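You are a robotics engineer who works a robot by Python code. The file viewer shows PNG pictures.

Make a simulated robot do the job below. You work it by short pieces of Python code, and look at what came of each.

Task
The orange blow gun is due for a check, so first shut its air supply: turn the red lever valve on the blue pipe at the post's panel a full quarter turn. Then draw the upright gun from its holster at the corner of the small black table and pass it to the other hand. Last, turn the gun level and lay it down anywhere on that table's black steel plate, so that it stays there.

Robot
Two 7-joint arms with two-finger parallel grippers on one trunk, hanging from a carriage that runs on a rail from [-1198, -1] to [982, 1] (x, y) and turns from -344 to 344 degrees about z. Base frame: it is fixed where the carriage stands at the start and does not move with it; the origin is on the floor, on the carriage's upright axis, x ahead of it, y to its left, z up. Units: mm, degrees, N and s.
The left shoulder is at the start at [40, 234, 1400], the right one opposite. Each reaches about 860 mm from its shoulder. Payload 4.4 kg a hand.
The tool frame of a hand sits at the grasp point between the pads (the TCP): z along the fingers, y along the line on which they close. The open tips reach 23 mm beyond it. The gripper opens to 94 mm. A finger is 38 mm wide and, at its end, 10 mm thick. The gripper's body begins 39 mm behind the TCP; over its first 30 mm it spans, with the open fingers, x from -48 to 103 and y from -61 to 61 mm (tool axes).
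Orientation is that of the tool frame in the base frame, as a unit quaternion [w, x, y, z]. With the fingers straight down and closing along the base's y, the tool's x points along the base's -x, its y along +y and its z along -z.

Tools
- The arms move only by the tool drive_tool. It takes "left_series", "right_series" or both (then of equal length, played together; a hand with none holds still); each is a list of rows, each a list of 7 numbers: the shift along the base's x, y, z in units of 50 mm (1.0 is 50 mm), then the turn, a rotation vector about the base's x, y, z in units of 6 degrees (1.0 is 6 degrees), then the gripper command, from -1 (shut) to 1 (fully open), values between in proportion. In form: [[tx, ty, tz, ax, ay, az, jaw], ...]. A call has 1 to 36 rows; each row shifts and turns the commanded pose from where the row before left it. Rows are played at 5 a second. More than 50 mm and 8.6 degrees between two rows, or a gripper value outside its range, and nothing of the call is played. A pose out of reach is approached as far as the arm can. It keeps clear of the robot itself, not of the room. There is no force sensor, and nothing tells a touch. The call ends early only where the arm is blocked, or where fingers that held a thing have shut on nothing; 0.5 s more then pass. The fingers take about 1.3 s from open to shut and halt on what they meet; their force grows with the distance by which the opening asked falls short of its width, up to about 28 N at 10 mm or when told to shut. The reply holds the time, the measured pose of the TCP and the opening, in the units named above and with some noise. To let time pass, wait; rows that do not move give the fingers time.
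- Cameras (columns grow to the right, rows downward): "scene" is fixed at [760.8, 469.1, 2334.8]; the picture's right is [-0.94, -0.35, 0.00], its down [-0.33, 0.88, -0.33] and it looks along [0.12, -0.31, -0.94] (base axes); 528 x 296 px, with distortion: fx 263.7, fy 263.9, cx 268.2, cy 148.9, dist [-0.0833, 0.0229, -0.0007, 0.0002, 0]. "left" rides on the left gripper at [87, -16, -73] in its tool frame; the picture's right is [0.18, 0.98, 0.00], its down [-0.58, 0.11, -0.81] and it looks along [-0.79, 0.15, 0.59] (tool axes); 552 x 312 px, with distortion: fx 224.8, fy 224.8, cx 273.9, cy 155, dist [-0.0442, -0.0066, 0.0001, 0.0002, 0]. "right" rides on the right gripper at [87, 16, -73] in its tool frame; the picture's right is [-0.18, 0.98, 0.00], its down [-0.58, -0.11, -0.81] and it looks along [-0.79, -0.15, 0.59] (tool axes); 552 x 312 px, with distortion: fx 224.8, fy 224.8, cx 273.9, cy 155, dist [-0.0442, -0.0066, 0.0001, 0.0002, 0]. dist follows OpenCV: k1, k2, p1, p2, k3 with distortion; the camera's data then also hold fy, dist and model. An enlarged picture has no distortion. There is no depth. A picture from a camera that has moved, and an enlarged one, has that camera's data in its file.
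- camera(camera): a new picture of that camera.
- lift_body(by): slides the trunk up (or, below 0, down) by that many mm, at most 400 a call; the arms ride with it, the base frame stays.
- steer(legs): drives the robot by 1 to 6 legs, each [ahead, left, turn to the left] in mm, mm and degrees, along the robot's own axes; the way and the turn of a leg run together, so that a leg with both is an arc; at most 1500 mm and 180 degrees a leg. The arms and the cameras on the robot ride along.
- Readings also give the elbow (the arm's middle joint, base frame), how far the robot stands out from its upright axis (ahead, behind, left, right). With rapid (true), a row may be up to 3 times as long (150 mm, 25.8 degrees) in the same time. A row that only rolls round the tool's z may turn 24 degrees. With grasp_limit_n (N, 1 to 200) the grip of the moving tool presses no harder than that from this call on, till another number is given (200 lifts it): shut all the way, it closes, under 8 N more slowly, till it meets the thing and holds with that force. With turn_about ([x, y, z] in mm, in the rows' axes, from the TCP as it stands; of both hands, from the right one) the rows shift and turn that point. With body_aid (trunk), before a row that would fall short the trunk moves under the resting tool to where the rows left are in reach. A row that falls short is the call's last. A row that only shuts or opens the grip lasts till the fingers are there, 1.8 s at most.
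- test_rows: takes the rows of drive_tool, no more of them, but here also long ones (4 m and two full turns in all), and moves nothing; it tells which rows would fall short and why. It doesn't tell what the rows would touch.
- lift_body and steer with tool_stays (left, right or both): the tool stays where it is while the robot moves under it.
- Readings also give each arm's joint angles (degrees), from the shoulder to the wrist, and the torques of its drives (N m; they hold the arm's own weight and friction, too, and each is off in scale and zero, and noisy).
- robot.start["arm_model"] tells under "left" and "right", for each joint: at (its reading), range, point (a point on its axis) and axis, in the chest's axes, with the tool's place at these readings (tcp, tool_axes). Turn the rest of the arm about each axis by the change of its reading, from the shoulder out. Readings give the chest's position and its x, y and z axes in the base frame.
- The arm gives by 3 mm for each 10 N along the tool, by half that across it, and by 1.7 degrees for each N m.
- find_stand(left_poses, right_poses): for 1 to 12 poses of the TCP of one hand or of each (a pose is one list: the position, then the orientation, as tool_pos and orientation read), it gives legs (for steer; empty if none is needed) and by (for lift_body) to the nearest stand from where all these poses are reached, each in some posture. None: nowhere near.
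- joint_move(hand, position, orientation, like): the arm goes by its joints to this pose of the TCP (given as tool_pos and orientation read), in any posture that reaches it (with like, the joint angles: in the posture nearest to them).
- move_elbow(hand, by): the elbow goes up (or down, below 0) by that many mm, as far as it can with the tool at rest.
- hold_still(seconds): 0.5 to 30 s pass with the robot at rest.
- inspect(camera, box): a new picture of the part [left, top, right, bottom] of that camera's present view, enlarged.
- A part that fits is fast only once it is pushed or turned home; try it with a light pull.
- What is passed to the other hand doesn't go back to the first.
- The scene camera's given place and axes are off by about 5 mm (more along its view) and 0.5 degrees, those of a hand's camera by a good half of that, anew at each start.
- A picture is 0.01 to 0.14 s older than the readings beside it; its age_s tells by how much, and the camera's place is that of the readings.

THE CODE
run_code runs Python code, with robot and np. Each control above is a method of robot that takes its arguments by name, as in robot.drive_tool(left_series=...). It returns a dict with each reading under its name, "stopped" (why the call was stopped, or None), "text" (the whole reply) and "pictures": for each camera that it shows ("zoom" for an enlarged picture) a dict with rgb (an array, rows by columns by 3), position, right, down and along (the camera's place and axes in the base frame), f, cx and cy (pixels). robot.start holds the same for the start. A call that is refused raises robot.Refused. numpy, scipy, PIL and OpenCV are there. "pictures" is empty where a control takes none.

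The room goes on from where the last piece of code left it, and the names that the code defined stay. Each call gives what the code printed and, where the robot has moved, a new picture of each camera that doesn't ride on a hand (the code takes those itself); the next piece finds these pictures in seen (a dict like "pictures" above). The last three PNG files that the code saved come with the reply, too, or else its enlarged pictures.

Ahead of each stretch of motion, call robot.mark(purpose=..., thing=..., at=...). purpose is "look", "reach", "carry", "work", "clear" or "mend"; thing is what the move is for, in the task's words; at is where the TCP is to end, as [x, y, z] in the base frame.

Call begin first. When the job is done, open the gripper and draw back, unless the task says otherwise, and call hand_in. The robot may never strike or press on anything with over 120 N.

Request:
begin()

```text
The code runs in /workdir/runs/start0.
t: 0.0
left_tool_pos: [611.6, -15.6, 1450.9]
left_orientation: [0.0, 0.0, 1.0, 0.0]
left_width: 94.1
left_joint angles: [100.0, -1.0, -65.4, 51.0, 82.3, -115.2, 52.4]
left_joint torques: [24.69, 1.7, 6.67, 0.7, -0.01, 0.04, -0.06]
left_elbow: [405.0, 199.9, 1474.7]
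right_tool_pos: [336.2, -437.5, 1373.1]
right_orientation: [0.0, 0.0, 1.0, 0.0]
right_width: 94.0
right_joint angles: [50.0, 84.1, -22.0, 124.6, -76.4, 115.2, -138.7]
right_joint torques: [8.41, 10.52, 7.23, -0.96, 0.01, 0.09, 0.11]
right_elbow: [95.4, -605.5, 1389.8]
trunk travel left (down, up): [-537.0, 233.0]
robot x, y, heading: [1.2, -0.4, -0.2]
stands out: [666.0, 94.0, 300.0, 680.0]
chest position: [-0.5, 0.7, 1398.1]
chest axes: [[1.0, 0.0, 0.0], [0.0, 1.0, 0.0], [0.0, 0.0, 1.0]]
at 0 s; pictures: scene
```

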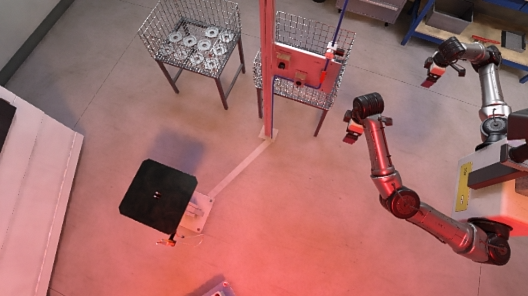

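```python
import json
print(robot.start.keys())
print(robot.start['arm_model'])
p=robot.start['pictures']['scene']
print({k:v for k,v in p.items() if k!='rgb'})
r=robot.inspect(camera='scene',box=[255,15,365,115])
r2=robot.inspect(camera='scene',box=[110,150,225,260])
r3=robot.inspect(camera='scene',box=[0,0,528,296])
print(r['text'],r['pictures']['zoom']['rgb'].shape)
```

```text
dict_keys(['stopped', 'text', 't', 'left_tool_pos', 'left_orientation', 'left_width', 'left_joint angles', 'left_joint torques', 'left_elbow', 'right_tool_pos', 'right_orientation', 'right_width', 'right_joint angles', 'right_joint torques', 'right_elbow', 'trunk travel left (down, up)', 'robot x, y, heading', 'stands out', 'chest position', 'chest axes', 'pictures', 'arm_model'])
{'left': {'at': [99.98, -0.95, -65.42, 50.95, 82.28, -115.17, 52.44], 'range': [[-66.0, 170.0], [-23.0, 147.0], [-147.0, 147.0], [2.0, 144.0], [-164.0, 164.0], [-115.0, 115.0], [-172.0, 172.0]], 'point': [[40.0, 161.4, 0.0], [40.0, 234.4, 0.0], [150.6, 232.5, 19.5], [406.1, 199.7, 77.6], [489.3, 142.6, 118.1], [611.6, -16.0, 212.3], [611.6, -16.0, 157.3]], 'axis': [[0.0, -1.0, 0.0], [-0.1733, 0.0, 0.9849], [-0.9847, 0.0166, -0.1733], [0.1508, -0.4159, -0.8968], [-0.5528, 0.7166, -0.4253], [-0.7919, -0.6107, 0.0004], [0.0003, 0.0002, 1.0]], 'slides': [False, False, False, False, False, False, False], 'tcp': [611.6, -16.1, 50.3], 'tool_axes': [[-1.0, -0.0014, 0.0003], [-0.0014, 1.0, -0.0002], [-0.0003, -0.0002, -1.0]]}, 'right': {'at': [50.02, 84.06, -22.01, 124.64, -76.39, 115.16, -138.71], 'range': [[-66.0, 170.0], [-23.0, 147.0], [-147.0, 147.0], [2.0, 144.0], [-164.0, 164.0], [-115.0, 115.0], [-172.0, 172.0]], 'point': [[40.0, -161.4, 0.0], [40.0, -234.3, 0.0], [48.9, -346.1, -7.4], [97.2, -605.6, -10.1], [185.8, -568.3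, 40.8], [336.3, -436.1, 134.9], [336.3, -436.1, 79.9]], 'axis': [[0.0, -1.0, 0.0], [-0.6425, 0.0, -0.7663], [0.0793, -0.9946, -0.0665], [-0.4658, -0.0959, 0.8797], [0.68, 0.5973, 0.4252], [-0.6599, 0.7513, 0.0], [0.0, 0.0, -1.0]], 'slides': [False, False, False, False, False, False, False], 'tcp': [336.3, -436.1, -27.1], 'tool_axes': [[-1.0, 0.0, 0.0], [0.0, 1.0, 0.0], [0.0, 0.0, -1.0]]}}
{'position': array([ 760.8,  469.1, 2334.8]), 'right': array([-0.9368, -0.35  ,  0.    ]), 'down': array([-0.3299,  0.883 , -0.334 ]), 'along': array([ 0.1169, -0.3129, -0.9426]), 'f': 263.7, 'cx': 268.2, 'cy': 148.9, 'fy': 263.9, 'dist': array([-0.0833,  0.0229, -0.0007,  0.0002,  0.    ]), 'model': 'radial', 'age_s': 0.105}
2.85 times; it has an f, cx and cy of its own (296, 528, 3)
at 0 s; pictures: 002_zoom.png, 003_zoom.png, 004_zoom.png
```

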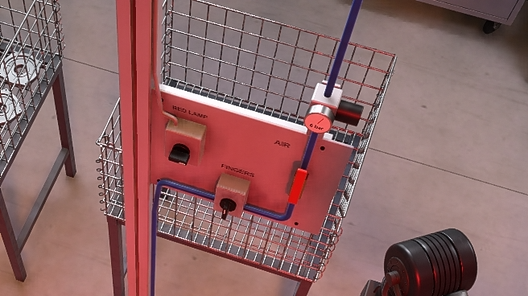

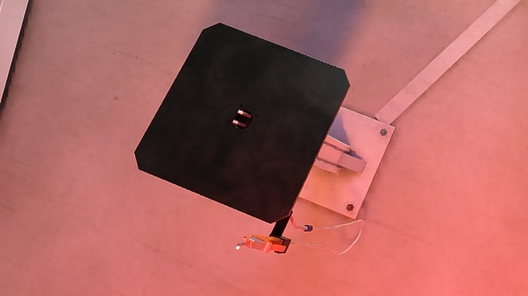

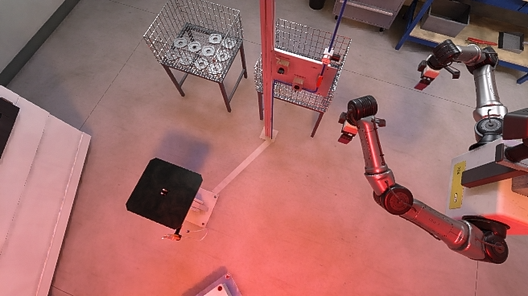

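```python
from PIL import Image
import cv2
def save(p,name,s=2):
    im=Image.fromarray(p['rgb'].astype(np.uint8))
    im=im.resize((im.width*s,im.height*s),Image.LANCZOS); im.save(name)
z1=robot.inspect(camera='scene',box=[300,45,350,100])['pictures']['zoom']
z2=robot.inspect(camera='scene',box=[150,220,215,257])['pictures']['zoom']
save(z1,'a.png');save(z2,'b.png')
L0=robot.camera(camera='left')['pictures']['left']
R0=robot.camera(camera='right')['pictures']['right']
im=Image.fromarray(np.vstack([L0['rgb'],R0['rgb']]).astype(np.uint8)); im.resize((im.width*2,im.height*2),Image.LANCZOS).save('c.png')
for p in (z1,z2,L0,R0): print({k:v for k,v in p.items() if k!='rgb'})
```

```text
{'position': array([ 760.8,  469.1, 2334.8]), 'right': array([-0.9368, -0.35  ,  0.    ]), 'down': array([-0.3299,  0.883 , -0.334 ]), 'along': array([ 0.1169, -0.3129, -0.9426]), 'f': 1376.7, 'cx': -37.2, 'cy': 552.3, 'age_s': 0.105}
{'position': array([ 760.8,  469.1, 2334.8]), 'right': array([-0.9368, -0.35  ,  0.    ]), 'down': array([-0.3299,  0.883 , -0.334 ]), 'along': array([ 0.1169, -0.3129, -0.9426]), 'f': 1970.6, 'cx': 919.9, 'cy': -536.5, 'age_s': 0.105}
{'position': array([ 525.5,  -31.9, 1523.7]), 'right': array([-1.849e-01,  9.827e-01,  1.000e-04]), 'down': array([0.5818, 0.1093, 0.806 ]), 'along': array([ 0.792 ,  0.1491, -0.592 ]), 'f': 224.8, 'cx': 273.9, 'cy': 155.0, 'fy': 224.8, 'dist': array([-0.0442, -0.0066,  0.0001,  0.0002,  0.    ]), 'model': 'radial', 'age_s': 0.084}
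{'position': array([ 249.5, -420.6, 1444.2]), 'right': array([ 1.827e-01,  9.832e-01, -1.000e-04]), 'down': array([ 0.5819, -0.108 ,  0.8061]), 'along': array([ 0.7925, -0.1473, -0.5918]), 'f': 224.8, 'cx': 273.9, 'cy': 155.0, 'fy': 224.8, 'dist': array([-0.0442, -0.0066,  0.0001,  0.0002,  0.    ]), 'model': 'radial', 'age_s': 0.098}
at 0 s; pictures: a.png, b.png, c.png
```

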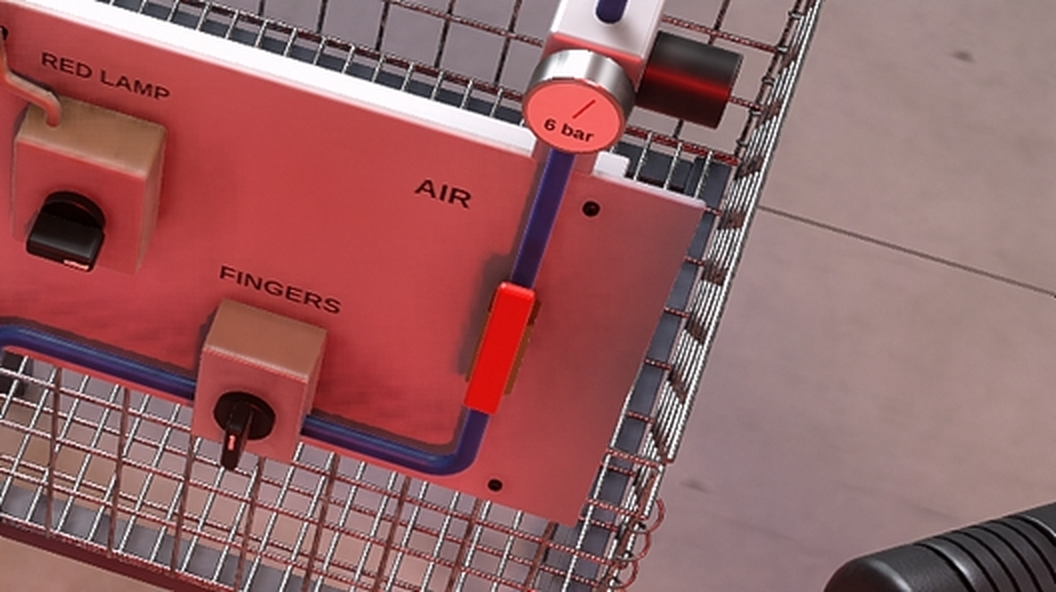

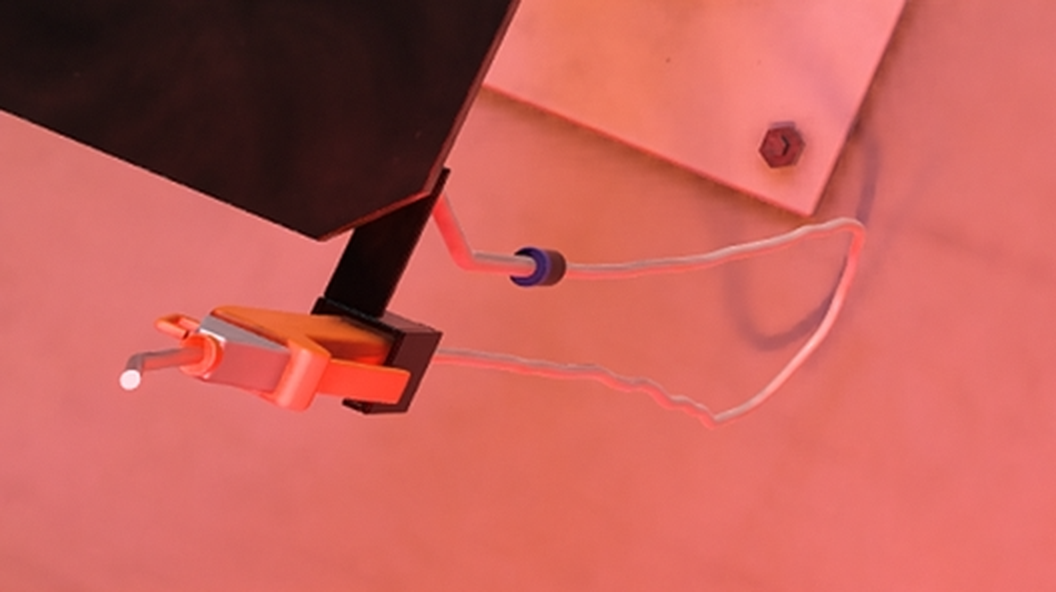

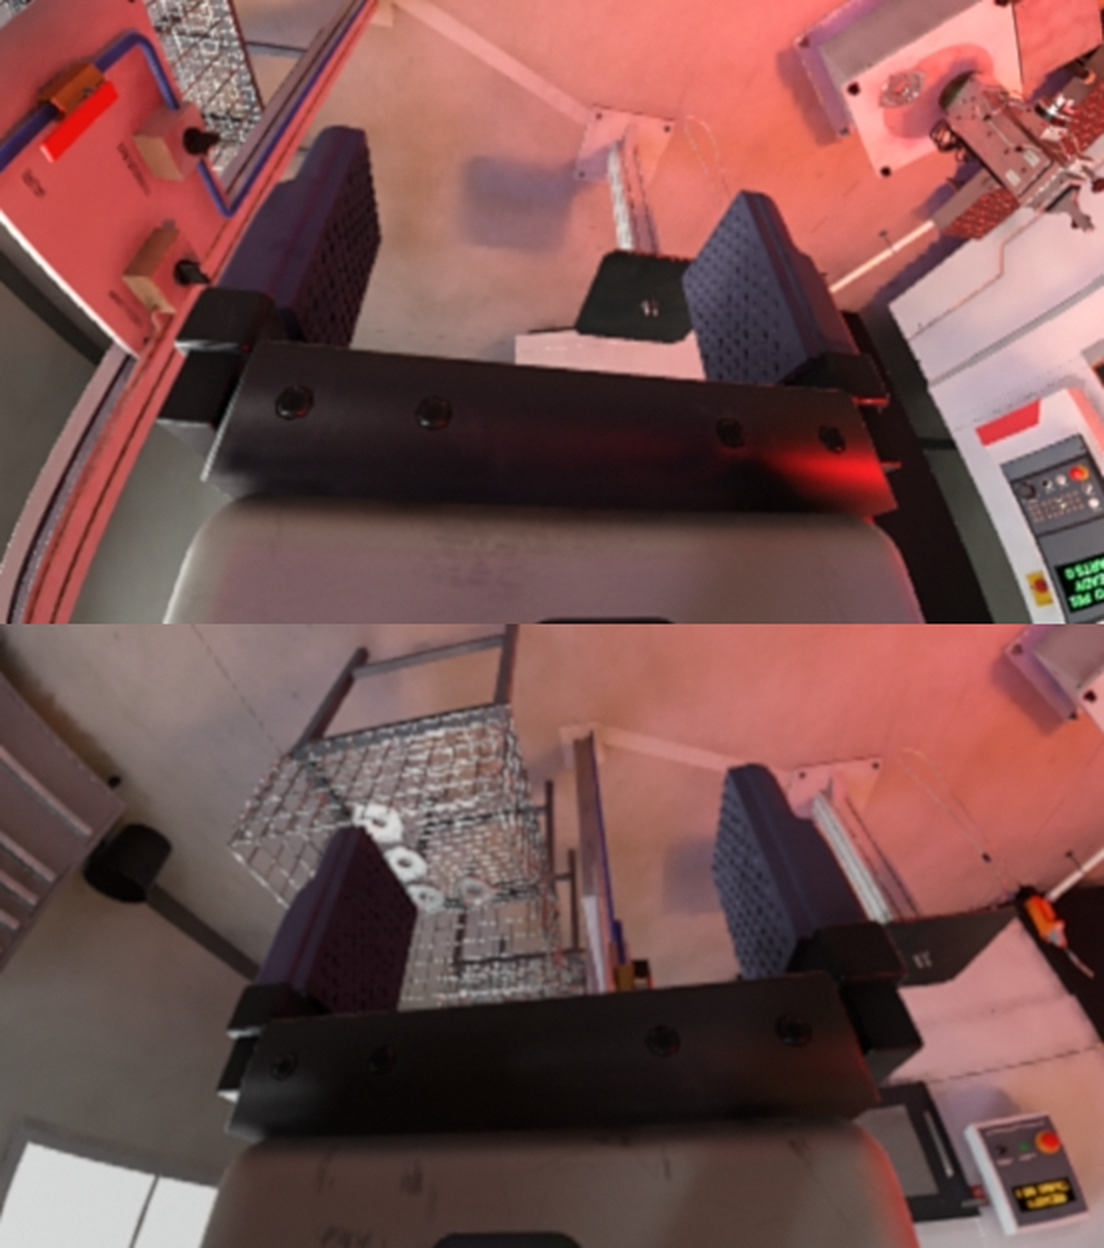

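```python
def ray(p,u,v):
    if 'dist' in p and p['dist'] is not None:
        K=np.array([[p['f'],0,p['cx']],[0,p.get('fy',p['f']),p['cy']],[0,0,1]])
        x,y=cv2.undistortPoints(np.array([[[u,v]]],float),K,np.array(p['dist'],float)).ravel()
    else:
        x=(u-p['cx'])/p['f'];y=(v-p['cy'])/p['f']
    d=np.array(p['along'])+x*np.array(p['right'])+y*np.array(p['down'])
    return np.array(p['position'],float),d/np.linalg.norm(d)
def tri(*obs):
    A=np.zeros((3,3));b=np.zeros(3);rs=[ray(*o) for o in obs]
    for o,d in rs:
        M=np.eye(3)-np.outer(d,d);A+=M;b+=M@o
    X=np.linalg.solve(A,b)
    return X.round(1),[round(float(np.linalg.norm(np.cross(X-o,d))),1) for o,d in rs]
def proj(p,X):
    d=np.array(X,float)-p['position'];x=d@p['right']/(d@p['along']);y=d@p['down']/(d@p['along'])
    if 'dist' in p:
        k1,k2,p1,p2,k3=p['dist'];r2=x*x+y*y;k=1+k1*r2+k2*r2*r2
        x,y=x*k+2*p1*x*y+p2*(r2+2*x*x),y*k+p1*(r2+2*y*y)+2*p2*x*y
    return np.array([p['cx']+p['f']*x,p['cy']+p.get('fy',p['f'])*y])
def onplane(p,u,v,ax,val):
    o,d=ray(p,u,v);return (o+d*(val-o[ax])/d[ax]).round(1)
def H(u,v): return ((u+0.5)/2-0.5,(v+0.5)/2-0.5)
zl=robot.inspect(camera='left',box=[0,0,130,110])['pictures']['zoom']
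zr=robot.inspect(camera='right',box=[470,110,552,190])['pictures']['zoom']
zr2=robot.inspect(camera='right',box=[260,130,360,200])['pictures']['zoom']
save(zl,'a.png');save(zr,'b.png');save(zr2,'c.png')
```

```text
at 0 s; pictures: a.png, b.png, c.png
```

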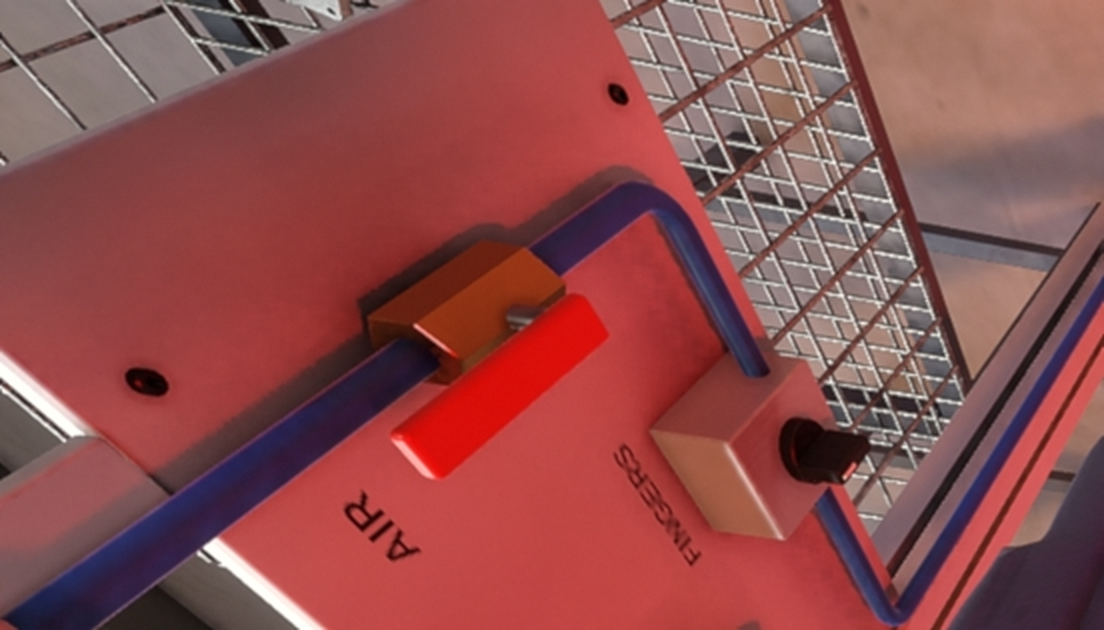

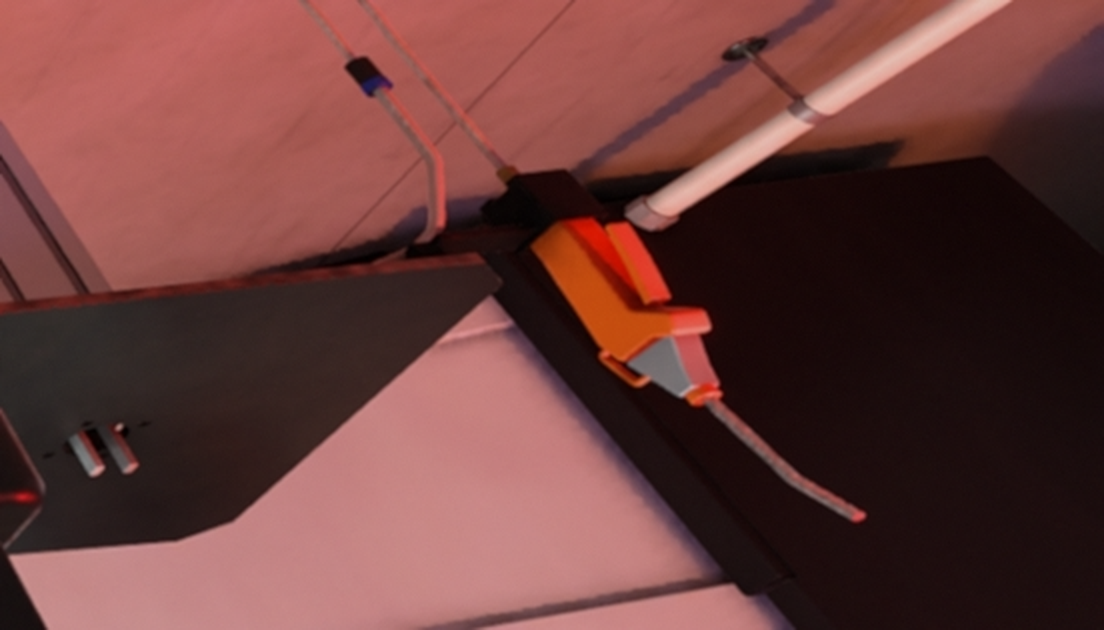

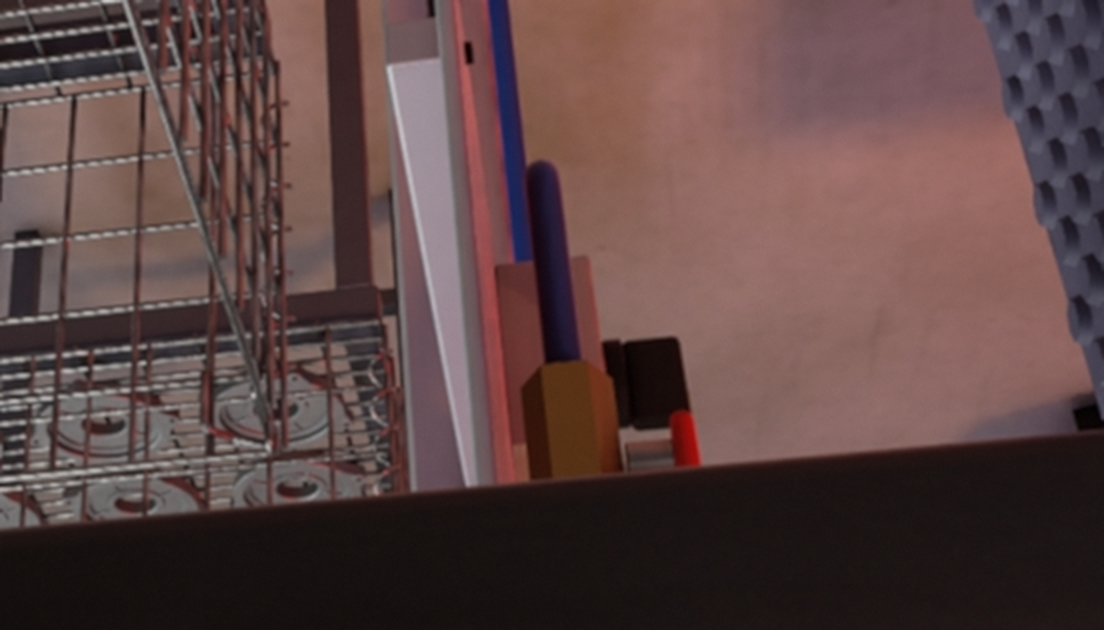

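```python
def T(*o): return tri(*[(p,*H(u,v)) for p,u,v in o])
print('screw top',T((z1,591,209),(zl,147,382)))
print('screw bot',T((z1,495,485),(zl,618,94)), T((z1,495,485),(zl,618,94),(zr2,469,52)))
print('lever top -x',T((z1,535,292),(zl,393,437)))
print('lever top +x',T((z1,500,285),(zl,438,477)))
print('lever bot -x',T((z1,494,414),(zl,580,294)),T((z1,494,414),(zl,580,294),(zr2,690,412)))
print('lever bot +x',T((z1,464,406),(zl,609,333)))
print('fingers knob',T((z1,231,443),(zl,848,473)))
print('fingers box top front -x',T((z1,306,377),(zl,729,443)))
print('fingers box top front +x',T((z1,203,347),(zl,781,539)))
print('AIR I',T((z1,444,193),(zl,382,527)))
print('gun tip',T((z2,129,379),(zr,861,517)))
print('coupler',T((z2,527,266),(zr,379,88)))
print('nozzle base',T((z2,200,355),(zr,708,400)))
print('table corner',T((z2,323,239),(zr,501,287)))
print('table corner2',T((z2,425,187),(zr,484,262)))
```

```text
screw top (array([ 757.3, -427.9, 1245.1]), [1.9, 1.9])
screw bot (array([ 756.6, -429.4, 1005.7]), [3.0, 3.0]) (array([ 757.6, -432.1, 1003.3]), [3.8, 2.3, 1.7])
lever top -x (array([ 769.5, -377.8, 1239.2]), [1.5, 1.5])
lever top +x (array([ 786.2, -378.1, 1236.4]), [1.6, 1.6])
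lever bot -x (array([ 769.1, -375.8, 1143.7]), [2.9, 2.9]) (array([ 770.1, -378.6, 1141.1]), [3.6, 2.4, 1.2])
lever bot +x (array([ 784.7, -375.8, 1142.2]), [2.7, 2.7])
fingers knob (array([ 896.8, -365.4, 1065.8]), [3.8, 3.8])
fingers box top front -x (array([ 869.6, -399.2, 1091. ]), [2.0, 2.0])
fingers box top front +x (array([ 926.4, -399.1, 1091.7]), [3.5, 3.5])
AIR I (array([ 826.9, -430.7, 1222.5]), [2.0, 2.0])
gun tip (array([1279.7,  678.5,  966. ]), [2.7, 2.7])
coupler (array([1289.7,  638.8,  582.9]), [3.6, 3.6])
nozzle base (array([1298.6,  677.3,  866.8]), [4.0, 4.0])
table corner (array([1317.4,  639.7,  751.8]), [5.1, 5.1])
table corner2 (array([1288.6,  610.7,  750.1]), [3.0, 3.0])
at 0 s; pictures: none, as the robot has not moved
```

```python
c=proj(L0,[778,-385,1180]);print(c)
zl2=robot.inspect(camera='left',box=[max(0,c[0]-35),c[1]-25,c[0]+35,c[1]+25])['pictures']['zoom']
zt=robot.inspect(camera='scene',box=[110,150,225,260])['pictures']['zoom']
zr3=robot.inspect(camera='right',box=[500,122,550,178])['pictures']['zoom']
save(zl2,'a.png');save(zt,'b.png');save(zr3,'c.png')
```

```text
[42.13430896 55.68994735]
at 0 s; pictures: a.png, b.png, c.png
```

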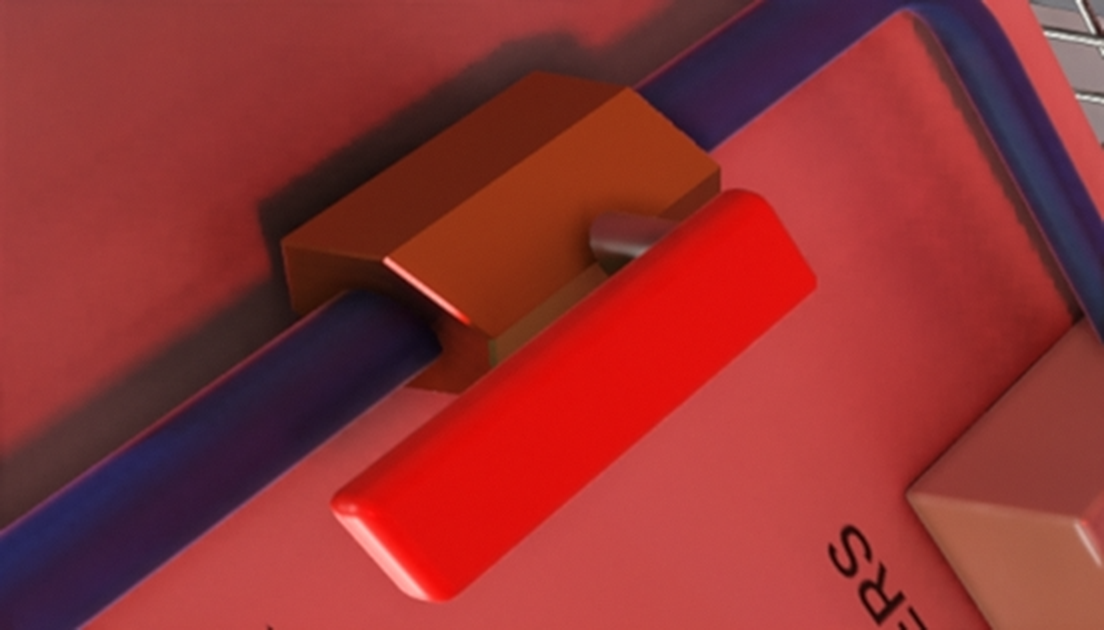

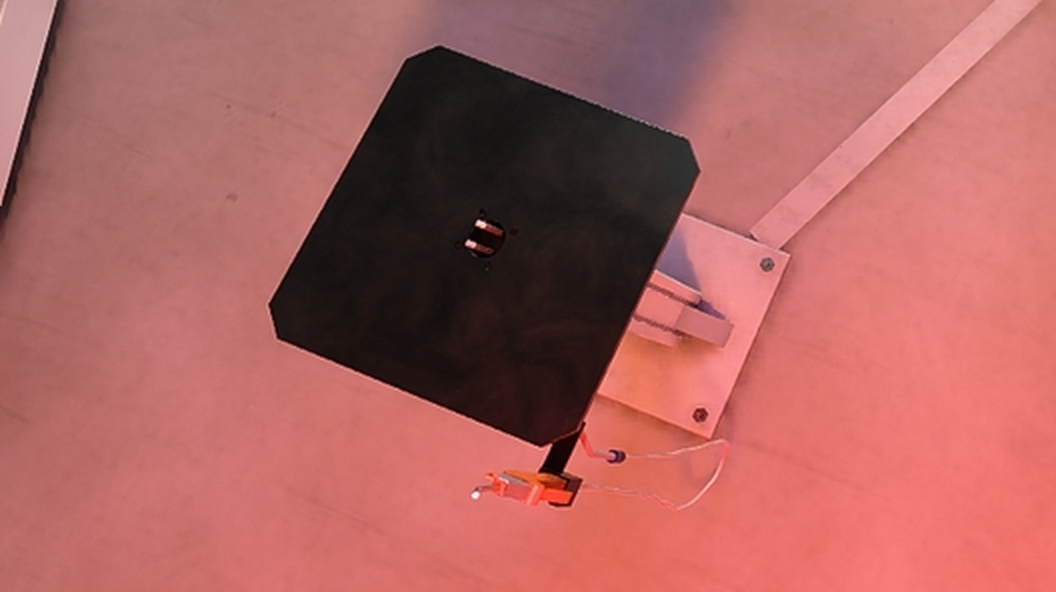

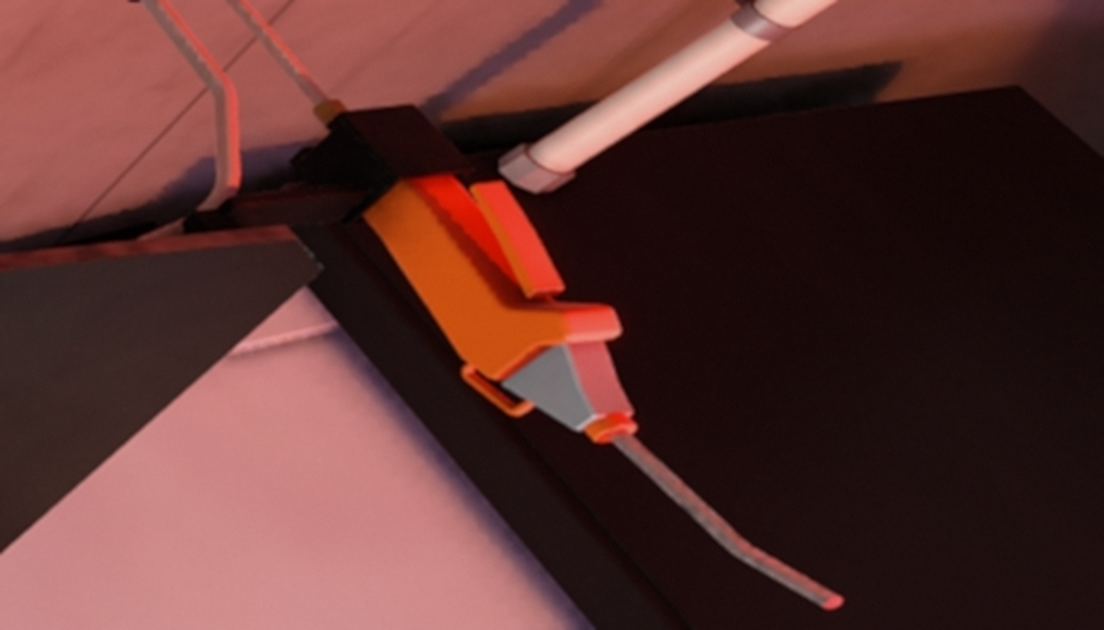

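```python
def OP(p,u,v,ax,val): return onplane(p,*H(u,v),ax,val)
for n,u,v in [('body top front',490,338),('body bot front',720,167),('stem base',612,245)]:
    print(n,OP(zl2,u,v,0,777.5))
for n,u,v in [('a',335,503),('b',440,598),('c',752,192),('d',815,282)]:
    print('lever',n,OP(zl2,u,v,1,-378))
for n,u,v in [('body bot',562,362),('body front',613,378),('body back',523,388),('stem bot',648,441),('stem mid',648,457),('lever bot',681,411),('lever in',673,440),('lever out',697,440),('pipe f',577,340),('pipe b',543,340)]:
    print(n,OP(zr2,u,v,0,777.5))
for u,v in [(441,45),(409,57),(269,304),(277,337),(541,446),(579,426),(700,174),(688,138),(487,240)]:
    print('table',OP(zt,u,v,2,751))
print('pin',T((zt,478,224),(zr,97,470)),T((zt,469,244),(zr,130,467)))
for n,u,v in [('back bot',364,215),('front bot',408,180),('back top',465,360),('b2',497,378),('guard low',530,312),('guard tip lo',565,308),('guard tip hi',568,342),('silver back',503,385),('silver top b',578,430),('silver top f',592,418),('trig bot',472,188),('trig top',530,295),('holster bot f',345,112),('holster top f',392,178),('holster bot b',293,160),('holster top b',345,218)]:
    print(n,OP(zr3,u,v,1,666))
for n,u,v in [('fitting',325,105),('hook',520,412),('hook0',467,372),('bend',740,548),('tip',833,601),('nb',618,437)]:
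    print(n,OP(zr3,u,v,1,677))
print(T((z2,409,372),(zr3,474,186)),T((z2,398,404),(zr3,502,183)))
print(T((z2,331,355),(zr3,567,308)),T((z2,305,410),(zr3,613,307)))
print('holster',T((z2,442,333),(zr3,345,112)),T((z2,407,412),(zr3,413,105)),T((z2,403,333),(zr3,392,178)))
```

```text
body top front [ 777.5 -399.3 1183.8]
body bot front [ 777.5 -399.2 1125.2]
stem base [ 777.5 -399.6 1153.5]
lever a [ 767.6 -378.  1240.5]
lever b [ 785. -378. 1238.]
lever c [ 768.4 -378.  1145.3]
lever d [ 784.5 -378.  1144.3]
body bot [ 777.5 -414.7 1115.9]
body front [ 777.5 -400.1 1123.2]
body back [ 777.5 -427.2 1123.7]
stem bot [ 777.5 -392.5 1145.9]
stem mid [ 777.5 -393.1 1151.3]
lever bot [ 777.5 -381.7 1136.8]
lever in [ 777.5 -385.3 1146.4]
lever out [ 777.5 -378.5 1147.1]
pipe f [ 777.5 -409.4 1108.5]
pipe b [ 777.5 -419.7 1107.3]
table [1648.4  270.8  751. ]
table [1677.4  297.9  751. ]
table [1679.6  613.6  751. ]
table [1651.4  642.4  751. ]
table [1315.5  642.2  751. ]
table [1285.9  608.6  751. ]
table [1283.2  304.7  751. ]
table [1315.5  270.3  751. ]
table [1481.3  461.6  751. ]
pin (array([1489.9,  447.5,  776.9]), [2.4, 2.4]) (array([1488.7,  471. ,  777.1]), [2.9, 2.9])
back bot [1313.5  666.   725.8]
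front bot [1285.4  666.   727.2]
back top [1323.5  666.   807.6]
b2 [1317.4  666.   822.5]
guard low [1284.6  666.   808.4]
guard tip lo [1271.4  666.   816.2]
guard tip hi [1280.9  666.   828.5]
silver back [1317.5  666.   826.5]
silver top b [1304.9  666.   860.8]
silver top f [1296.3  666.   860.1]
trig bot [1265.3  666.   749.5]
trig top [1279.2  666.   802.6]
holster bot f [1285.8  666.   682.3]
holster top f [1290.6  666.   721.5]
holster bot b [1322.5  666.   681.9]
holster top b [1321.9  666.   720.8]
fitting [1301.5  677.   665.1]
hook [1330.8  677.   834.2]
hook0 [1337.5  677.   806. ]
bend [1296.5  677.   930. ]
tip [1282.3  677.   964.7]
nb [1303.8  677.   866.8]
(array([1265.3,  672.6,  746. ]), [3.6, 3.6]) (array([1264.3,  683.8,  746.2]), [4.2, 4.2])
(array([1271.3,  669.4,  815.1]), [1.9, 1.9]) (array([1272. ,  688.5,  815.8]), [3.0, 3.0])
holster (array([1278.7,  663.2,  685.1]), [3.3, 3.3]) (array([1279.1,  693.7,  684.5]), [4.1, 4.1]) (array([1281.5,  663. ,  724.6]), [4.5, 4.5])
at 0 s; pictures: none, as the robot has not moved
```

```python
from scipy.spatial.transform import Rotation as Ro, Slerp
from scipy.optimize import least_squares
AM=robot.start['arm_model']
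def fk(h,q,stand=(0,0,1400)):
    m=AM[h];R=np.eye(3);t=np.zeros(3);pts=[]
    for i in range(7):
        p=np.array(m['point'][i]);a=np.array(m['axis'][i]);a=a/np.linalg.norm(a)
        pts.append(R@p+t)
        Ri=Ro.from_rotvec(a*np.radians(q[i]-m['at'][i])).as_matrix()
        t=t+R@(p-Ri@p);R=R@Ri
    B=Ro.from_euler('z',stand[1],degrees=True).as_matrix();o=np.array([stand[0],0,stand[2]])
    return B@(R@np.array(m['tcp'])+t)+o,B@R@np.array(m['tool_axes']).T,[B@p+o for p in pts]
def ik(h,P,Rm,q0,stand,w=0.02):
    rg=np.array(AM[h]['range']);q0=np.clip(q0,rg[:,0]+.01,rg[:,1]-.01)
    def f(q):
        p,R,_=fk(h,q,stand)
        return np.r_[p-P,np.degrees(Ro.from_matrix(R@Rm.T).as_rotvec())*3,w*(q-q0)]
    s=least_squares(f,q0,bounds=(rg[:,0],rg[:,1]),max_nfev=60)
    return s.x,np.linalg.norm(s.fun[:6])
def frame(z,x):
    z=np.array(z,float);z/=np.linalg.norm(z);x=np.array(x,float);x-=z*(x@z);x/=np.linalg.norm(x)
    return np.c_[x,np.cross(z,x),z]
def Q(R):
    q=Ro.from_matrix(R).as_quat();return [float(q[3]),float(q[0]),float(q[1]),float(q[2])]
def RM(q): return Ro.from_quat([q[1],q[2],q[3],q[0]]).as_matrix()
np.set_printoptions(suppress=True,precision=2,linewidth=160)
for h in ('left','right'):
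    p,R,pts=fk(h,[0,0,0,90,0,0,0]);print(h,p,R,np.array(pts),sep='\n')
rng=np.random.default_rng(0)
def sols(h,P,Rm,stand,n=14):
    rg=np.array(AM[h]['range']);out=[]
    for i in range(n):
        q,e=ik(h,np.array(P,float),Rm,rng.uniform(rg[:,0],rg[:,1])*0.7,stand)
        if e<1: out.append(q)
    for q in sorted(out,key=lambda q:fk(h,q,stand)[2][3][2]): print('  ',q.round(0),fk(h,q,stand)[2][3].round(0))
    return out
for nm,x in (('cam up',[0,0,1]),('cam -x',[-1,0,0]),('cam down',[0,0,-1]),('cam +x',[1,0,0])):
    print(nm);sols('right',[777,-372,1200],frame([0,-1,0],x),(200,0,1400),8)
```

```text
left
[558.76 234.23 994.33]
[[ 0. -0.  1.]
 [-0.  1.  0.]
 [-1. -0.  0.]]
[[  40.    161.4  1400.  ]
 [  40.    234.4  1400.  ]
 [  40.04  234.36 1287.68]
 [  71.3   234.29 1025.47]
 [ 175.44  234.31  994.19]
 [ 396.76  234.28  994.28]
 [ 451.76  234.3   994.29]]
right
[ 558.78 -234.29  994.23]
[[ 0. -0.  1.]
 [ 0.  1.  0.]
 [-1.  0.  0.]]
[[  40.   -161.4  1400.  ]
 [  40.   -234.3  1400.  ]
 [  40.05 -234.36 1287.6 ]
 [  71.29 -234.38 1025.49]
 [ 175.47 -234.31  994.19]
 [ 396.78 -234.3   994.21]
 [ 451.78 -234.3   994.22]]
cam up
   [  33.   -9.    9.   81. -101.  -83. -112.] [ 466. -177. 1105.]
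   [ 36.  14. -23.  81. 108. 110.  69.] [ 477. -312. 1119.]
   [  36.   15.  -25.   81.  -70. -111. -110.] [ 478. -318. 1122.]
   [  37.  -23.   28.   81. -119.  -68. -107.] [ 474. -103. 1137.]
   [  37.  -23.   29.   81. -119.  -68. -107.] [ 475. -102. 1138.]
   [  37.  -23.   29.   81. -119.  -68. -107.] [ 475. -102. 1138.]
   [ 37. -23.  29.  81.  61.  68.  73.] [ 475. -102. 1138.]
cam -x
   [  38.   18.  -30.   81.  -65. -115.  -18.] [ 483. -336. 1132.]
   [  38.   18.  -30.   81.  -65. -115.  -18.] [ 483. -336. 1132.]
   [  38.   18.  -30.   81.  -65. -115.  -18.] [ 483. -336. 1132.]
   [  37.  -23.   29.   81. -119.  -68.  -17.] [ 475. -102. 1138.]
cam down
   [  34.    9.  -17.   81.  -78. -105.   68.] [ 472. -287. 1109.]
   [  35.  -18.   21.   81.   68.   73. -109.] [ 470. -127. 1123.]
   [  35.  -19.   22.   81. -113.  -72.   71.] [ 471. -123. 1125.]
   [  38.   18.  -30.   81.  -65. -115.   72.] [ 483. -336. 1132.]
   [  37.  -23.   29.   81.   61.   68. -107.] [ 475. -102. 1138.]
   [  37.  -23.   29.   81.   61.   68. -107.] [ 475. -102. 1138.]
cam +x
   [ 32.  -6.   4.  81. -96. -87. 157.] [ 465. -198. 1101.]
   [  33.  -11.   11.   81. -103.  -81.  158.] [ 466. -167. 1108.]
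   [  37.   16.  -27.   81.  -68. -113.  161.] [ 480. -326. 1126.]
   [ 37. -23.  29.  81.  61.  68. -17.] [ 475. -102. 1138.]
at 0 s; pictures: none, as the robot has not moved
```

```python
S=dict(robot.start)
def upd(r,show=True):
    global S
    S={**S,**{k:v for k,v in r.items() if k!='pictures'}}
    if show: print(r['text'])
    return r
def pose(h): return np.array(S[h+'_tool_pos'],float),RM(S[h+'_orientation'])
def rows_from(poses,jaws):
    out=[]
    for i in range(1,len(poses)):
        d=(poses[i][0]-poses[i-1][0])/50
        w=np.degrees(Ro.from_matrix(poses[i][1]@poses[i-1][1].T).as_rotvec())/6
        out.append([float(v) for v in (*d,*w,jaws[i-1] if hasattr(jaws,'__len__') else jaws)])
    return out
def ease(n,a=0.2):
    t=(np.arange(n)+.5)/n;v=np.minimum(1,np.minimum(t,1-t)/a+0.15);return np.r_[0,np.cumsum(v)/v.sum()].clip(0,1)
def path(A,B,n,ctrl=None,a=0.2):
    sl=Slerp([0,1],Ro.from_matrix([A[1],B[1]]));out=[]
    P=[np.array(A[0],float)]+[np.array(c,float) for c in (ctrl or [])]+[np.array(B[0],float)]
    for s in ease(n,a):
        q=P
        while len(q)>1: q=[(1-s)*q[i]+s*q[i+1] for i in range(len(q)-1)]
        out.append((q[0],sl(s).as_matrix()))
    return out
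def jaw(w): return w/47-1
Rv=frame([0,-1,0],[0,0,-1])
pre=np.array([777-260,-290,1211.])
ps=path(pose('right'),(pre,Rv),19)
rows=rows_from(ps,np.linspace(1,jaw(56),19))
print(robot.test_rows(right_series=rows)['text'])
sols('right',pre,Rv,(0,0,1400),10)
q=np.array(S['right_joint angles'])
for P,R in ps[::2]:
    q,e=ik('right',P,R,q,(0,0,1400));print(q.round(0),round(e,1),fk('right',q)[2][3].round(0))
zp=robot.inspect(camera='scene',box=[240,0,370,145])['pictures']['zoom'];save(zp,'a.png')
```

```text
right hand would fall short: row 16, 17, 18 (row 16: joint 3, 6 at its end (1 is at the shoulder); short by 4.0 mm and 3.0 degrees; another posture of the arm reaches the last pose; with body_aid the robot looks for a place from which the rows are in reach)
   [  26.   -1.  -16.   94.  -93. -106.   59.] [ 232. -217. 1077.]
   [  29.    6.  -25.   94.  -85. -115.   59.] [ 246. -263. 1087.]
   [  29.    6.  -25.   94.  -85. -115.   59.] [ 246. -263. 1087.]
   [  29.    6.  -25.   94.  -85. -115.   59.] [ 246. -263. 1087.]
   [  25.  -23.    8.   94.   67.   81. -115.] [ 212.  -92. 1098.]
   [  25.  -23.    8.   94.   67.   81. -115.] [ 212.  -92. 1098.]
   [  25.  -23.    8.   94.   67.   81. -115.] [ 212.  -92. 1098.]
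[  50.   84.  -22.  124.  -76.  115. -139.] 0.0 [  96. -606. 1391.]
[  51.   82.  -23.  127.  -82.  115. -134.] 0.0 [ 107. -604. 1382.]
[  58.   78.  -34.  132.  -95.  115. -123.] 0.0 [ 131. -598. 1373.]
[  73.   75.  -56.  135. -109.  115. -110.] 0.0 [ 162. -589. 1380.]
[  93.   69.  -87.  136. -119.  115.  -93.] 0.0 [ 200. -574. 1410.]
[ 108.   59. -114.  133. -124.  115.  -72.] 0.0 [ 252. -539. 1457.]
[ 114.   44. -131.  127. -122.  115.  -52.] 0.0 [ 310. -476. 1500.]
[ 114.   29. -141.  118. -114.  115.  -35.] 0.0 [ 357. -399. 1516.]
[ 111.   17. -147.  106. -105.  115.  -23.] 5.5 [ 388. -330. 1506.]
[ 108.   14. -147.   98. -101.  115.  -19.] 22.4 [ 398. -308. 1488.]
at 0 s; pictures: scene, a.png
```

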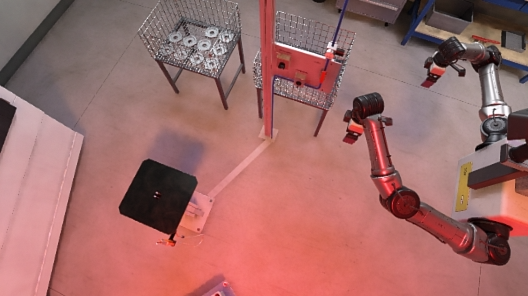

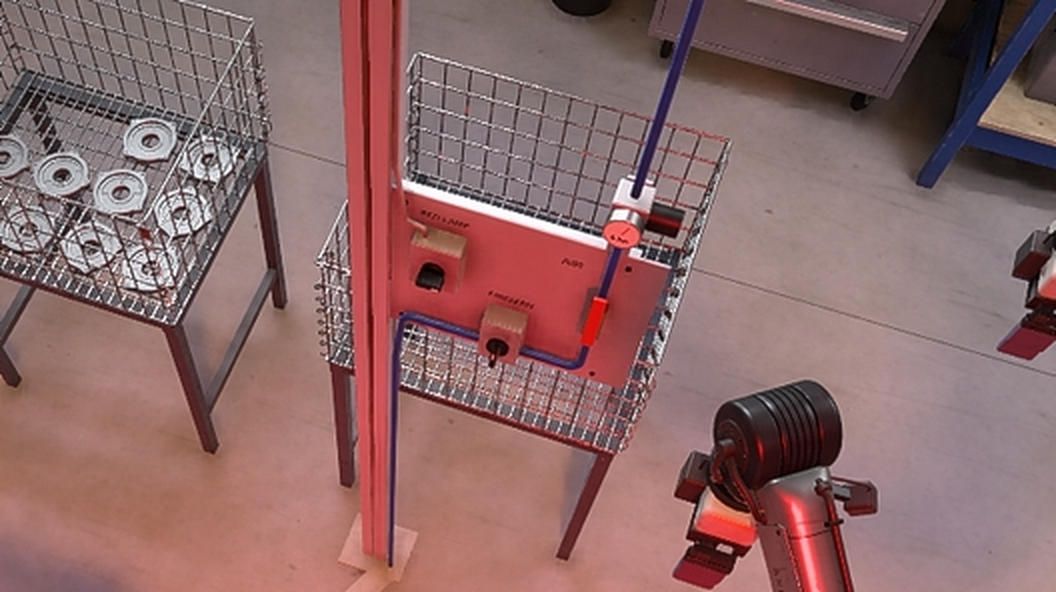

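```python
st=(970,55,1100)
print('L grasp');sols('left',[1300,678,810],frame([1,0,0],[0,0,1]),st,8)
print('L handover');sols('left',[1270,600,980],frame([1,0,0],[0,0,1]),st,8)
print('R handover');sols('right',[1270,590,890],frame([0,1,0],[0,0,-1]),st,8)
print('R lay');sols('right',[1380,380,776],frame([0,0,-1],[-1,0,0]),st,8)
print('R lay2');sols('right',[1380,550,776],frame([0,0,-1],[-1,0,0]),st,8)
qv,e=ik('right',pre,Rv,[25,-8,-8,94,80,98,-120],(0,0,1400));print(qv,e)
q0=np.array(S['right_joint angles'])
for s in np.linspace(0,1,6):
    p,R,pts=fk('right',q0+(qv-q0)*s);print(p.round(0),pts[3].round(0),pts[5].round(0))
q=qv
piv=np.array([777,-372,1153.])
for a in (0,30,60,90):
    Rr=Ro.from_euler('y',-a,degrees=True).as_matrix()
    q,e=ik('right',piv+Rr@[0,0,58],Rr@Rv,q,(260,0,1400));print(a,piv+Rr@[0,0,58],q,e,fk('right',q,(260,0,1400))[2][3])
```

```text
L grasp
   [ 46.  -2.   9.  41. -96.  60. -94.] [972. 401. 860.]
   [ 46.   7. -15.  41. 108. -50.  85.] [938. 424. 863.]
   [ 47.  -5.  20.  41.  74. -64.  85.] [988. 392. 864.]
   [ 47.  10. -26.  41. 121. -46.  82.] [925. 437. 870.]
   [  59.   20.  -71.   41.   -2.   38. -119.] [901. 481. 919.]
   [  60.   20.  -75.   41.    4.   38. -121.] [901. 485. 925.]
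   [  64.   21.  -88.   41. -159.  -39.   52.] [903. 493. 943.]
   [  66.   21.  -95.   41. -151.  -40.   48.] [906. 496. 952.]
L handover
   [ 39. -16.  19.  89.  55. -78. 122.] [1021.  319.  836.]
   [ 39. -17.  20.  89.  54. -79. 121.] [1026.  317.  838.]
   [ 42. -23.  29.  89.  47. -85. 116.] [1056.  301.  859.]
   [ 55.  35. -55.  89. 111. -17. 132.] [799. 504. 932.]
   [ 57.  36. -57.  89. -67.  15. -50.] [798. 506. 938.]
   [ 68.  40. -76.  89. -12.   8. -94.] [789. 527. 992.]
   [  78.   41.  -91.   89. -132.  -11.   32.] [ 792.  537. 1035.]
R handover
   [ 29. -13. -23.  80.  23. -24. -20.] [1223.  118.  797.]
   [ 27. -19. -15.  80.  29. -27. -36.] [1186.  125.  800.]
   [ 33.  -6. -32.  80.  12. -21.   2.] [1266.  113.  802.]
   [ 34.  -5. -34.  80.   9. -21.   7.] [1275.  112.  805.]
   [ 44.   6. -55.  80. -18. -22.  55.] [1353.  115.  843.]
   [ 44.   6. -55.  80. -18. -22.  56.] [1354.  115.  844.]
R lay
   [  38.   11.  -33.   89.   31. -115.   91.] [1372.   73.  825.]
   [  38.   11.  -33.   89.   31. -115.   91.] [1372.   73.  825.]
   [  38.   11.  -33.   89.   31. -115.   91.] [1372.   73.  825.]
   [  38.   11.  -33.   89.   31. -115.   91.] [1372.   73.  825.]
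   [  51.   23.  -57.   89.   53. -102.  106.] [1447.   64.  888.]
R lay2
   [ 66. -15. -18.  22.  11. -88.  76.] [1293.  237.  979.]
   [ 65. -21.  14.  22. -21. -88.  69.] [1274.  243.  981.]
   [ 66. -22.  20.  22. -27. -87.  68.] [1271.  245.  983.]
   [ 77.  -8. -97.  22. -90.  76. -95.] [1324.  237. 1015.]
   [  79.   -8. -106.   22.  -81.   74.  -95.] [1324.  239. 1021.]
   [  82.   -9. -123.   22.  -63.   71.  -96.] [1320.  242. 1031.]
   [  82.  -10. -126.   22.  -59.   70.  -96.] [1319.  243. 1032.]
   [  83.  -10. -133.   22.  -52.   69.  -97.] [1317.  244. 1036.]
[  24.68   -8.4    -8.18   94.1    80.96   97.47 -119.98] 0.00016273595072103928
[ 336. -437. 1373.] [  97. -606. 1390.] [ 336. -436. 1535.]
[ 334. -327. 1361.] [ 177. -571. 1305.] [ 404. -414. 1479.]
[ 327. -282. 1400.] [ 231. -503. 1219.] [ 461. -373. 1411.]
[ 362. -306. 1420.] [ 255. -407. 1144.] [ 501. -311. 1337.]
[ 440. -338. 1356.] [ 250. -294. 1094.] [ 520. -229. 1266.]
[ 517. -290. 1211.] [ 223. -175. 1077.] [ 517. -128. 1211.]
0 [ 777. -372. 1211.] [  24.14   -1.81   -2.03   96.61   87.97   91.81 -120.82] 0.001693145679441298 [ 481.61 -221.47 1071.23]
30 [ 748.   -372.   1203.23] [ 19.65  -1.45  -2.54 102.17  88.05  92.18 -91.9 ] 0.004502317957879514 [ 455.36 -223.53 1057.97]
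60 [ 726.77 -372.   1182.  ] [ 15.35  -1.07  -2.95 104.45  88.22  92.59 -59.88] 0.005117348651443353 [ 429.27 -225.77 1047.22]
90 [ 719. -372. 1153.] [ 12.6   -0.78  -3.19 102.83  88.53  92.94 -25.5 ] 0.005645394145545392 [ 412.15 -227.57 1041.37]
at 0 s; pictures: none, as the robot has not moved
```

```python
robot.mark(purpose='reach',thing='red lever valve',at=[777,-372,1211])
r=upd(robot.joint_move(hand='right',position=pre.tolist(),orientation=Q(Rv),like=qv.round(1).tolist()))
if r['stopped'] is None and np.linalg.norm(pose('right')[0]-pre)<10 and S['right_elbow'][1]>-290:
    r=upd(robot.steer(legs=[[260,0,0]]))
R1=robot.camera(camera='right')['pictures']['right'];save(R1,'a.png')
```

```text
Traceback (most recent call last):
  File "code10", line 2, in <module>
    r=upd(robot.joint_move(hand='right',position=pre.tolist(),orientation=Q(Rv),like=qv.round(1).tolist()))
          ~~~~~~~~~~~~~~~~^^^^^^^^^^^^^^^^^^^^^^^^^^^^^^^^^^^^^^^^^^^^^^^^^^^^^^^^^^^^^^^^^^^^^^^^^^^^^^^^
Refused: it found no way there; nothing moved
at 0 s; pictures: scene
```

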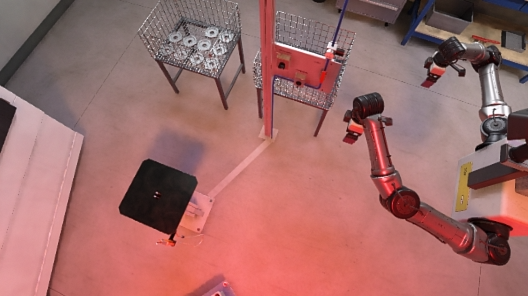

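```python
def jpath(h,q1,n,stand,A=None,B=None):
    q0=np.array(S[h+'_joint angles']);A=A or pose(h);out=[]
    p0,R0_,_=fk(h,q0,stand);p1,R1_,_=fk(h,q1,stand);B=B or (p1,R1_)
    e0=Ro.from_matrix(A[1]@R0_.T).as_rotvec();e1=Ro.from_matrix(B[1]@R1_.T).as_rotvec()
    for s in ease(n):
        p,R,_=fk(h,q0+(q1-q0)*s,stand)
        out.append((p+(1-s)*(A[0]-p0)+s*(B[0]-p1),(Ro.from_rotvec((1-s)*e0+s*e1)*Ro.from_matrix(R)).as_matrix()))
    return out
def chk(rows):
    a=np.array(rows);return len(a),np.linalg.norm(a[:,:3],axis=1).max()*50,np.linalg.norm(a[:,3:6],axis=1).max()*6
for y in (-290,-315):
    pre=np.array([517,y,1211.])
    qv,e=ik('right',pre,Rv,[27,5,-20,94,92,108,-120],(0,0,1400));print(qv,e)
    ps=jpath('right',qv,26,(0,0,1400),B=(pre,Rv));rows=rows_from(ps,1.0);print(chk(rows))
    print(robot.test_rows(right_series=rows)['text'])
print(robot.find_stand(right_poses=[[777,-372,1211]+Q(Rv),[777,-300,1211]+Q(Rv)])['text'])
```

```text
[  27.45    2.58  -20.2    94.1    91.24  110.32 -120.88] 0.0003986801134325406
(26, np.float64(36.484719064667196), np.float64(11.002174823891258))
every row is in reach
[  26.89    4.79  -18.4    95.2    93.3   108.71 -120.78] 0.00033074959716173513
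(26, np.float64(37.282566028780785), np.float64(11.023289723240403))
every row is in reach
legs: [[224.0, 0.2, 0.0]]
by: 0.0
at 0 s; pictures: scene
```

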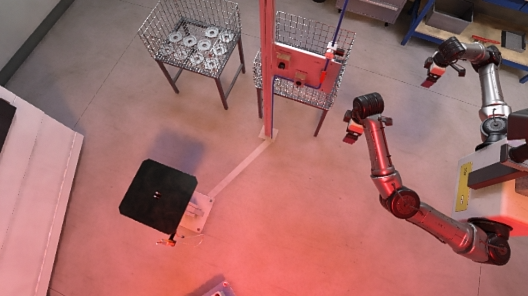

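```python
pre=np.array([517,-300,1211.])
def ypath(k,n=24):
    A=pose('right');out=[]
    for s in ease(n):
        sp=1-(1-s)**k; sy=s**k
        R=Ro.from_euler('z',-90*sy,degrees=True).as_matrix()@Ro.from_euler('y',-90*sp,degrees=True).as_matrix()@A[1]
        out.append((A[0]+(pre-A[0])*s,R))
    return out
for k in (1,1.3,1.6,2):
    ps=ypath(k);rows=rows_from(ps,1.0);print(k,chk(rows),np.abs(ps[-1][1]-Rv).max())
    print(robot.test_rows(right_series=rows)['text'])
    q=np.array(S['right_joint angles'])
    for i,(P,R) in enumerate(ps):
        q,e=ik('right',P,R,q,(0,0,1400))
        if i%6==0: print('   ',q.round(0),round(e,1),fk('right',q)[2][3].round(0))
```

```text
1 (24, np.float64(13.590306613249528), np.float64(6.197907398926241)) 2.220446049250313e-16
right hand would fall short: row 21, 22, 23 (row 21: joint 3, 6 at its end (1 is at the shoulder); short by 4.0 mm and 4.0 degrees; another posture of the arm reaches the last pose; with body_aid the robot looks for a place from which the rows are in reach)
    [  50.   84.  -22.  124.  -76.  115. -139.] 0.0 [  96. -606. 1391.]
    [  46.   83.  -24.  133.  -96.  102. -117.] 0.0 [ 103. -604. 1379.]
    [  62.   67.  -56.  138. -138.  115.  -83.] 0.0 [ 196. -570. 1336.]
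    [ 113.   33. -139.  120. -121.  115.  -26.] 0.0 [ 348. -422. 1505.]
    [ 107.   15. -147.   97. -102.  115.  -18.] 26.2 [ 398. -313. 1484.]
1.3 (24, np.float64(13.590306613249528), np.float64(6.542976183827526)) 2.220446049250313e-16
right hand would fall short: row 19, 20, 21, 23 (row 19: joint 3, 6 at its end (1 is at the shoulder); short by 3.0 mm and 2.0 degrees; another posture of the arm reaches the last pose; with body_aid the robot looks for a place from which the rows are in reach)
    [  50.   84.  -22.  124.  -76.  115. -139.] 0.0 [  96. -606. 1391.]
    [  44.   88.  -25.  135.  -97.   91. -123.] 0.0 [  77. -608. 1402.]
    [  44.   66.  -40.  143. -152.  112.  -96.] 0.0 [ 176. -568. 1294.]
    [ 115.   29. -146.  121. -125.  115.  -22.] 0.0 [ 358. -398. 1517.]
    [ 107.   15. -147.   97. -102.  115.  -18.] 26.2 [ 398. -313. 1484.]
1.6 (24, np.float64(13.590306613249528), np.float64(6.764637861529962)) 2.220446049250313e-16
right hand would fall short: row 10, 11, 12 (row 10: joint 4 at its end (1 is at the shoulder); short by 13.0 mm and 7.0 degrees; another posture of the arm reaches the last pose; with body_aid the robot looks for a place from which the rows are in reach)
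    [  50.   84.  -22.  124.  -76.  115. -139.] 0.0 [  96. -606. 1391.]
    [  44.   93.  -28.  137.  -99.   82. -127.] 0.0 [  54. -609. 1425.]
    [  61.   75.  -64.  144. -156.   99.  -90.] 5.6 [ 158. -588. 1351.]
    [ 115.   29. -147.  123. -131.  115.  -24.] 7.7 [ 357. -398. 1517.]
    [ 107.   15. -147.   97. -102.  115.  -18.] 26.2 [ 398. -313. 1484.]
2 (24, np.float64(13.590306613249528), np.float64(7.6763523693049525)) 2.220446049250313e-16
right hand would fall short: row 9, 10, 11, 12, 13, 14 (row 9: joint 4 at its end (1 is at the shoulder); short by 12.0 mm and 6.0 degrees; another posture of the arm reaches the last pose; with body_aid the robot looks for a place from which the rows are in reach)
    [  50.   84.  -22.  124.  -76.  115. -139.] 0.0 [  96. -606. 1391.]
    [  46.   98.  -33.  139. -102.   72. -129.] 0.0 [  31. -607. 1445.]
    [ 119.   76. -132.  144. -164.   84.  -78.] 15.2 [ 150. -592. 1437.]
    [ 114.   31. -147.  125. -139.  115.  -27.] 15.5 [ 352. -412. 1512.]
    [ 107.   15. -147.   97. -102.  115.  -18.] 26.2 [ 398. -313. 1484.]
at 0 s; pictures: scene
```

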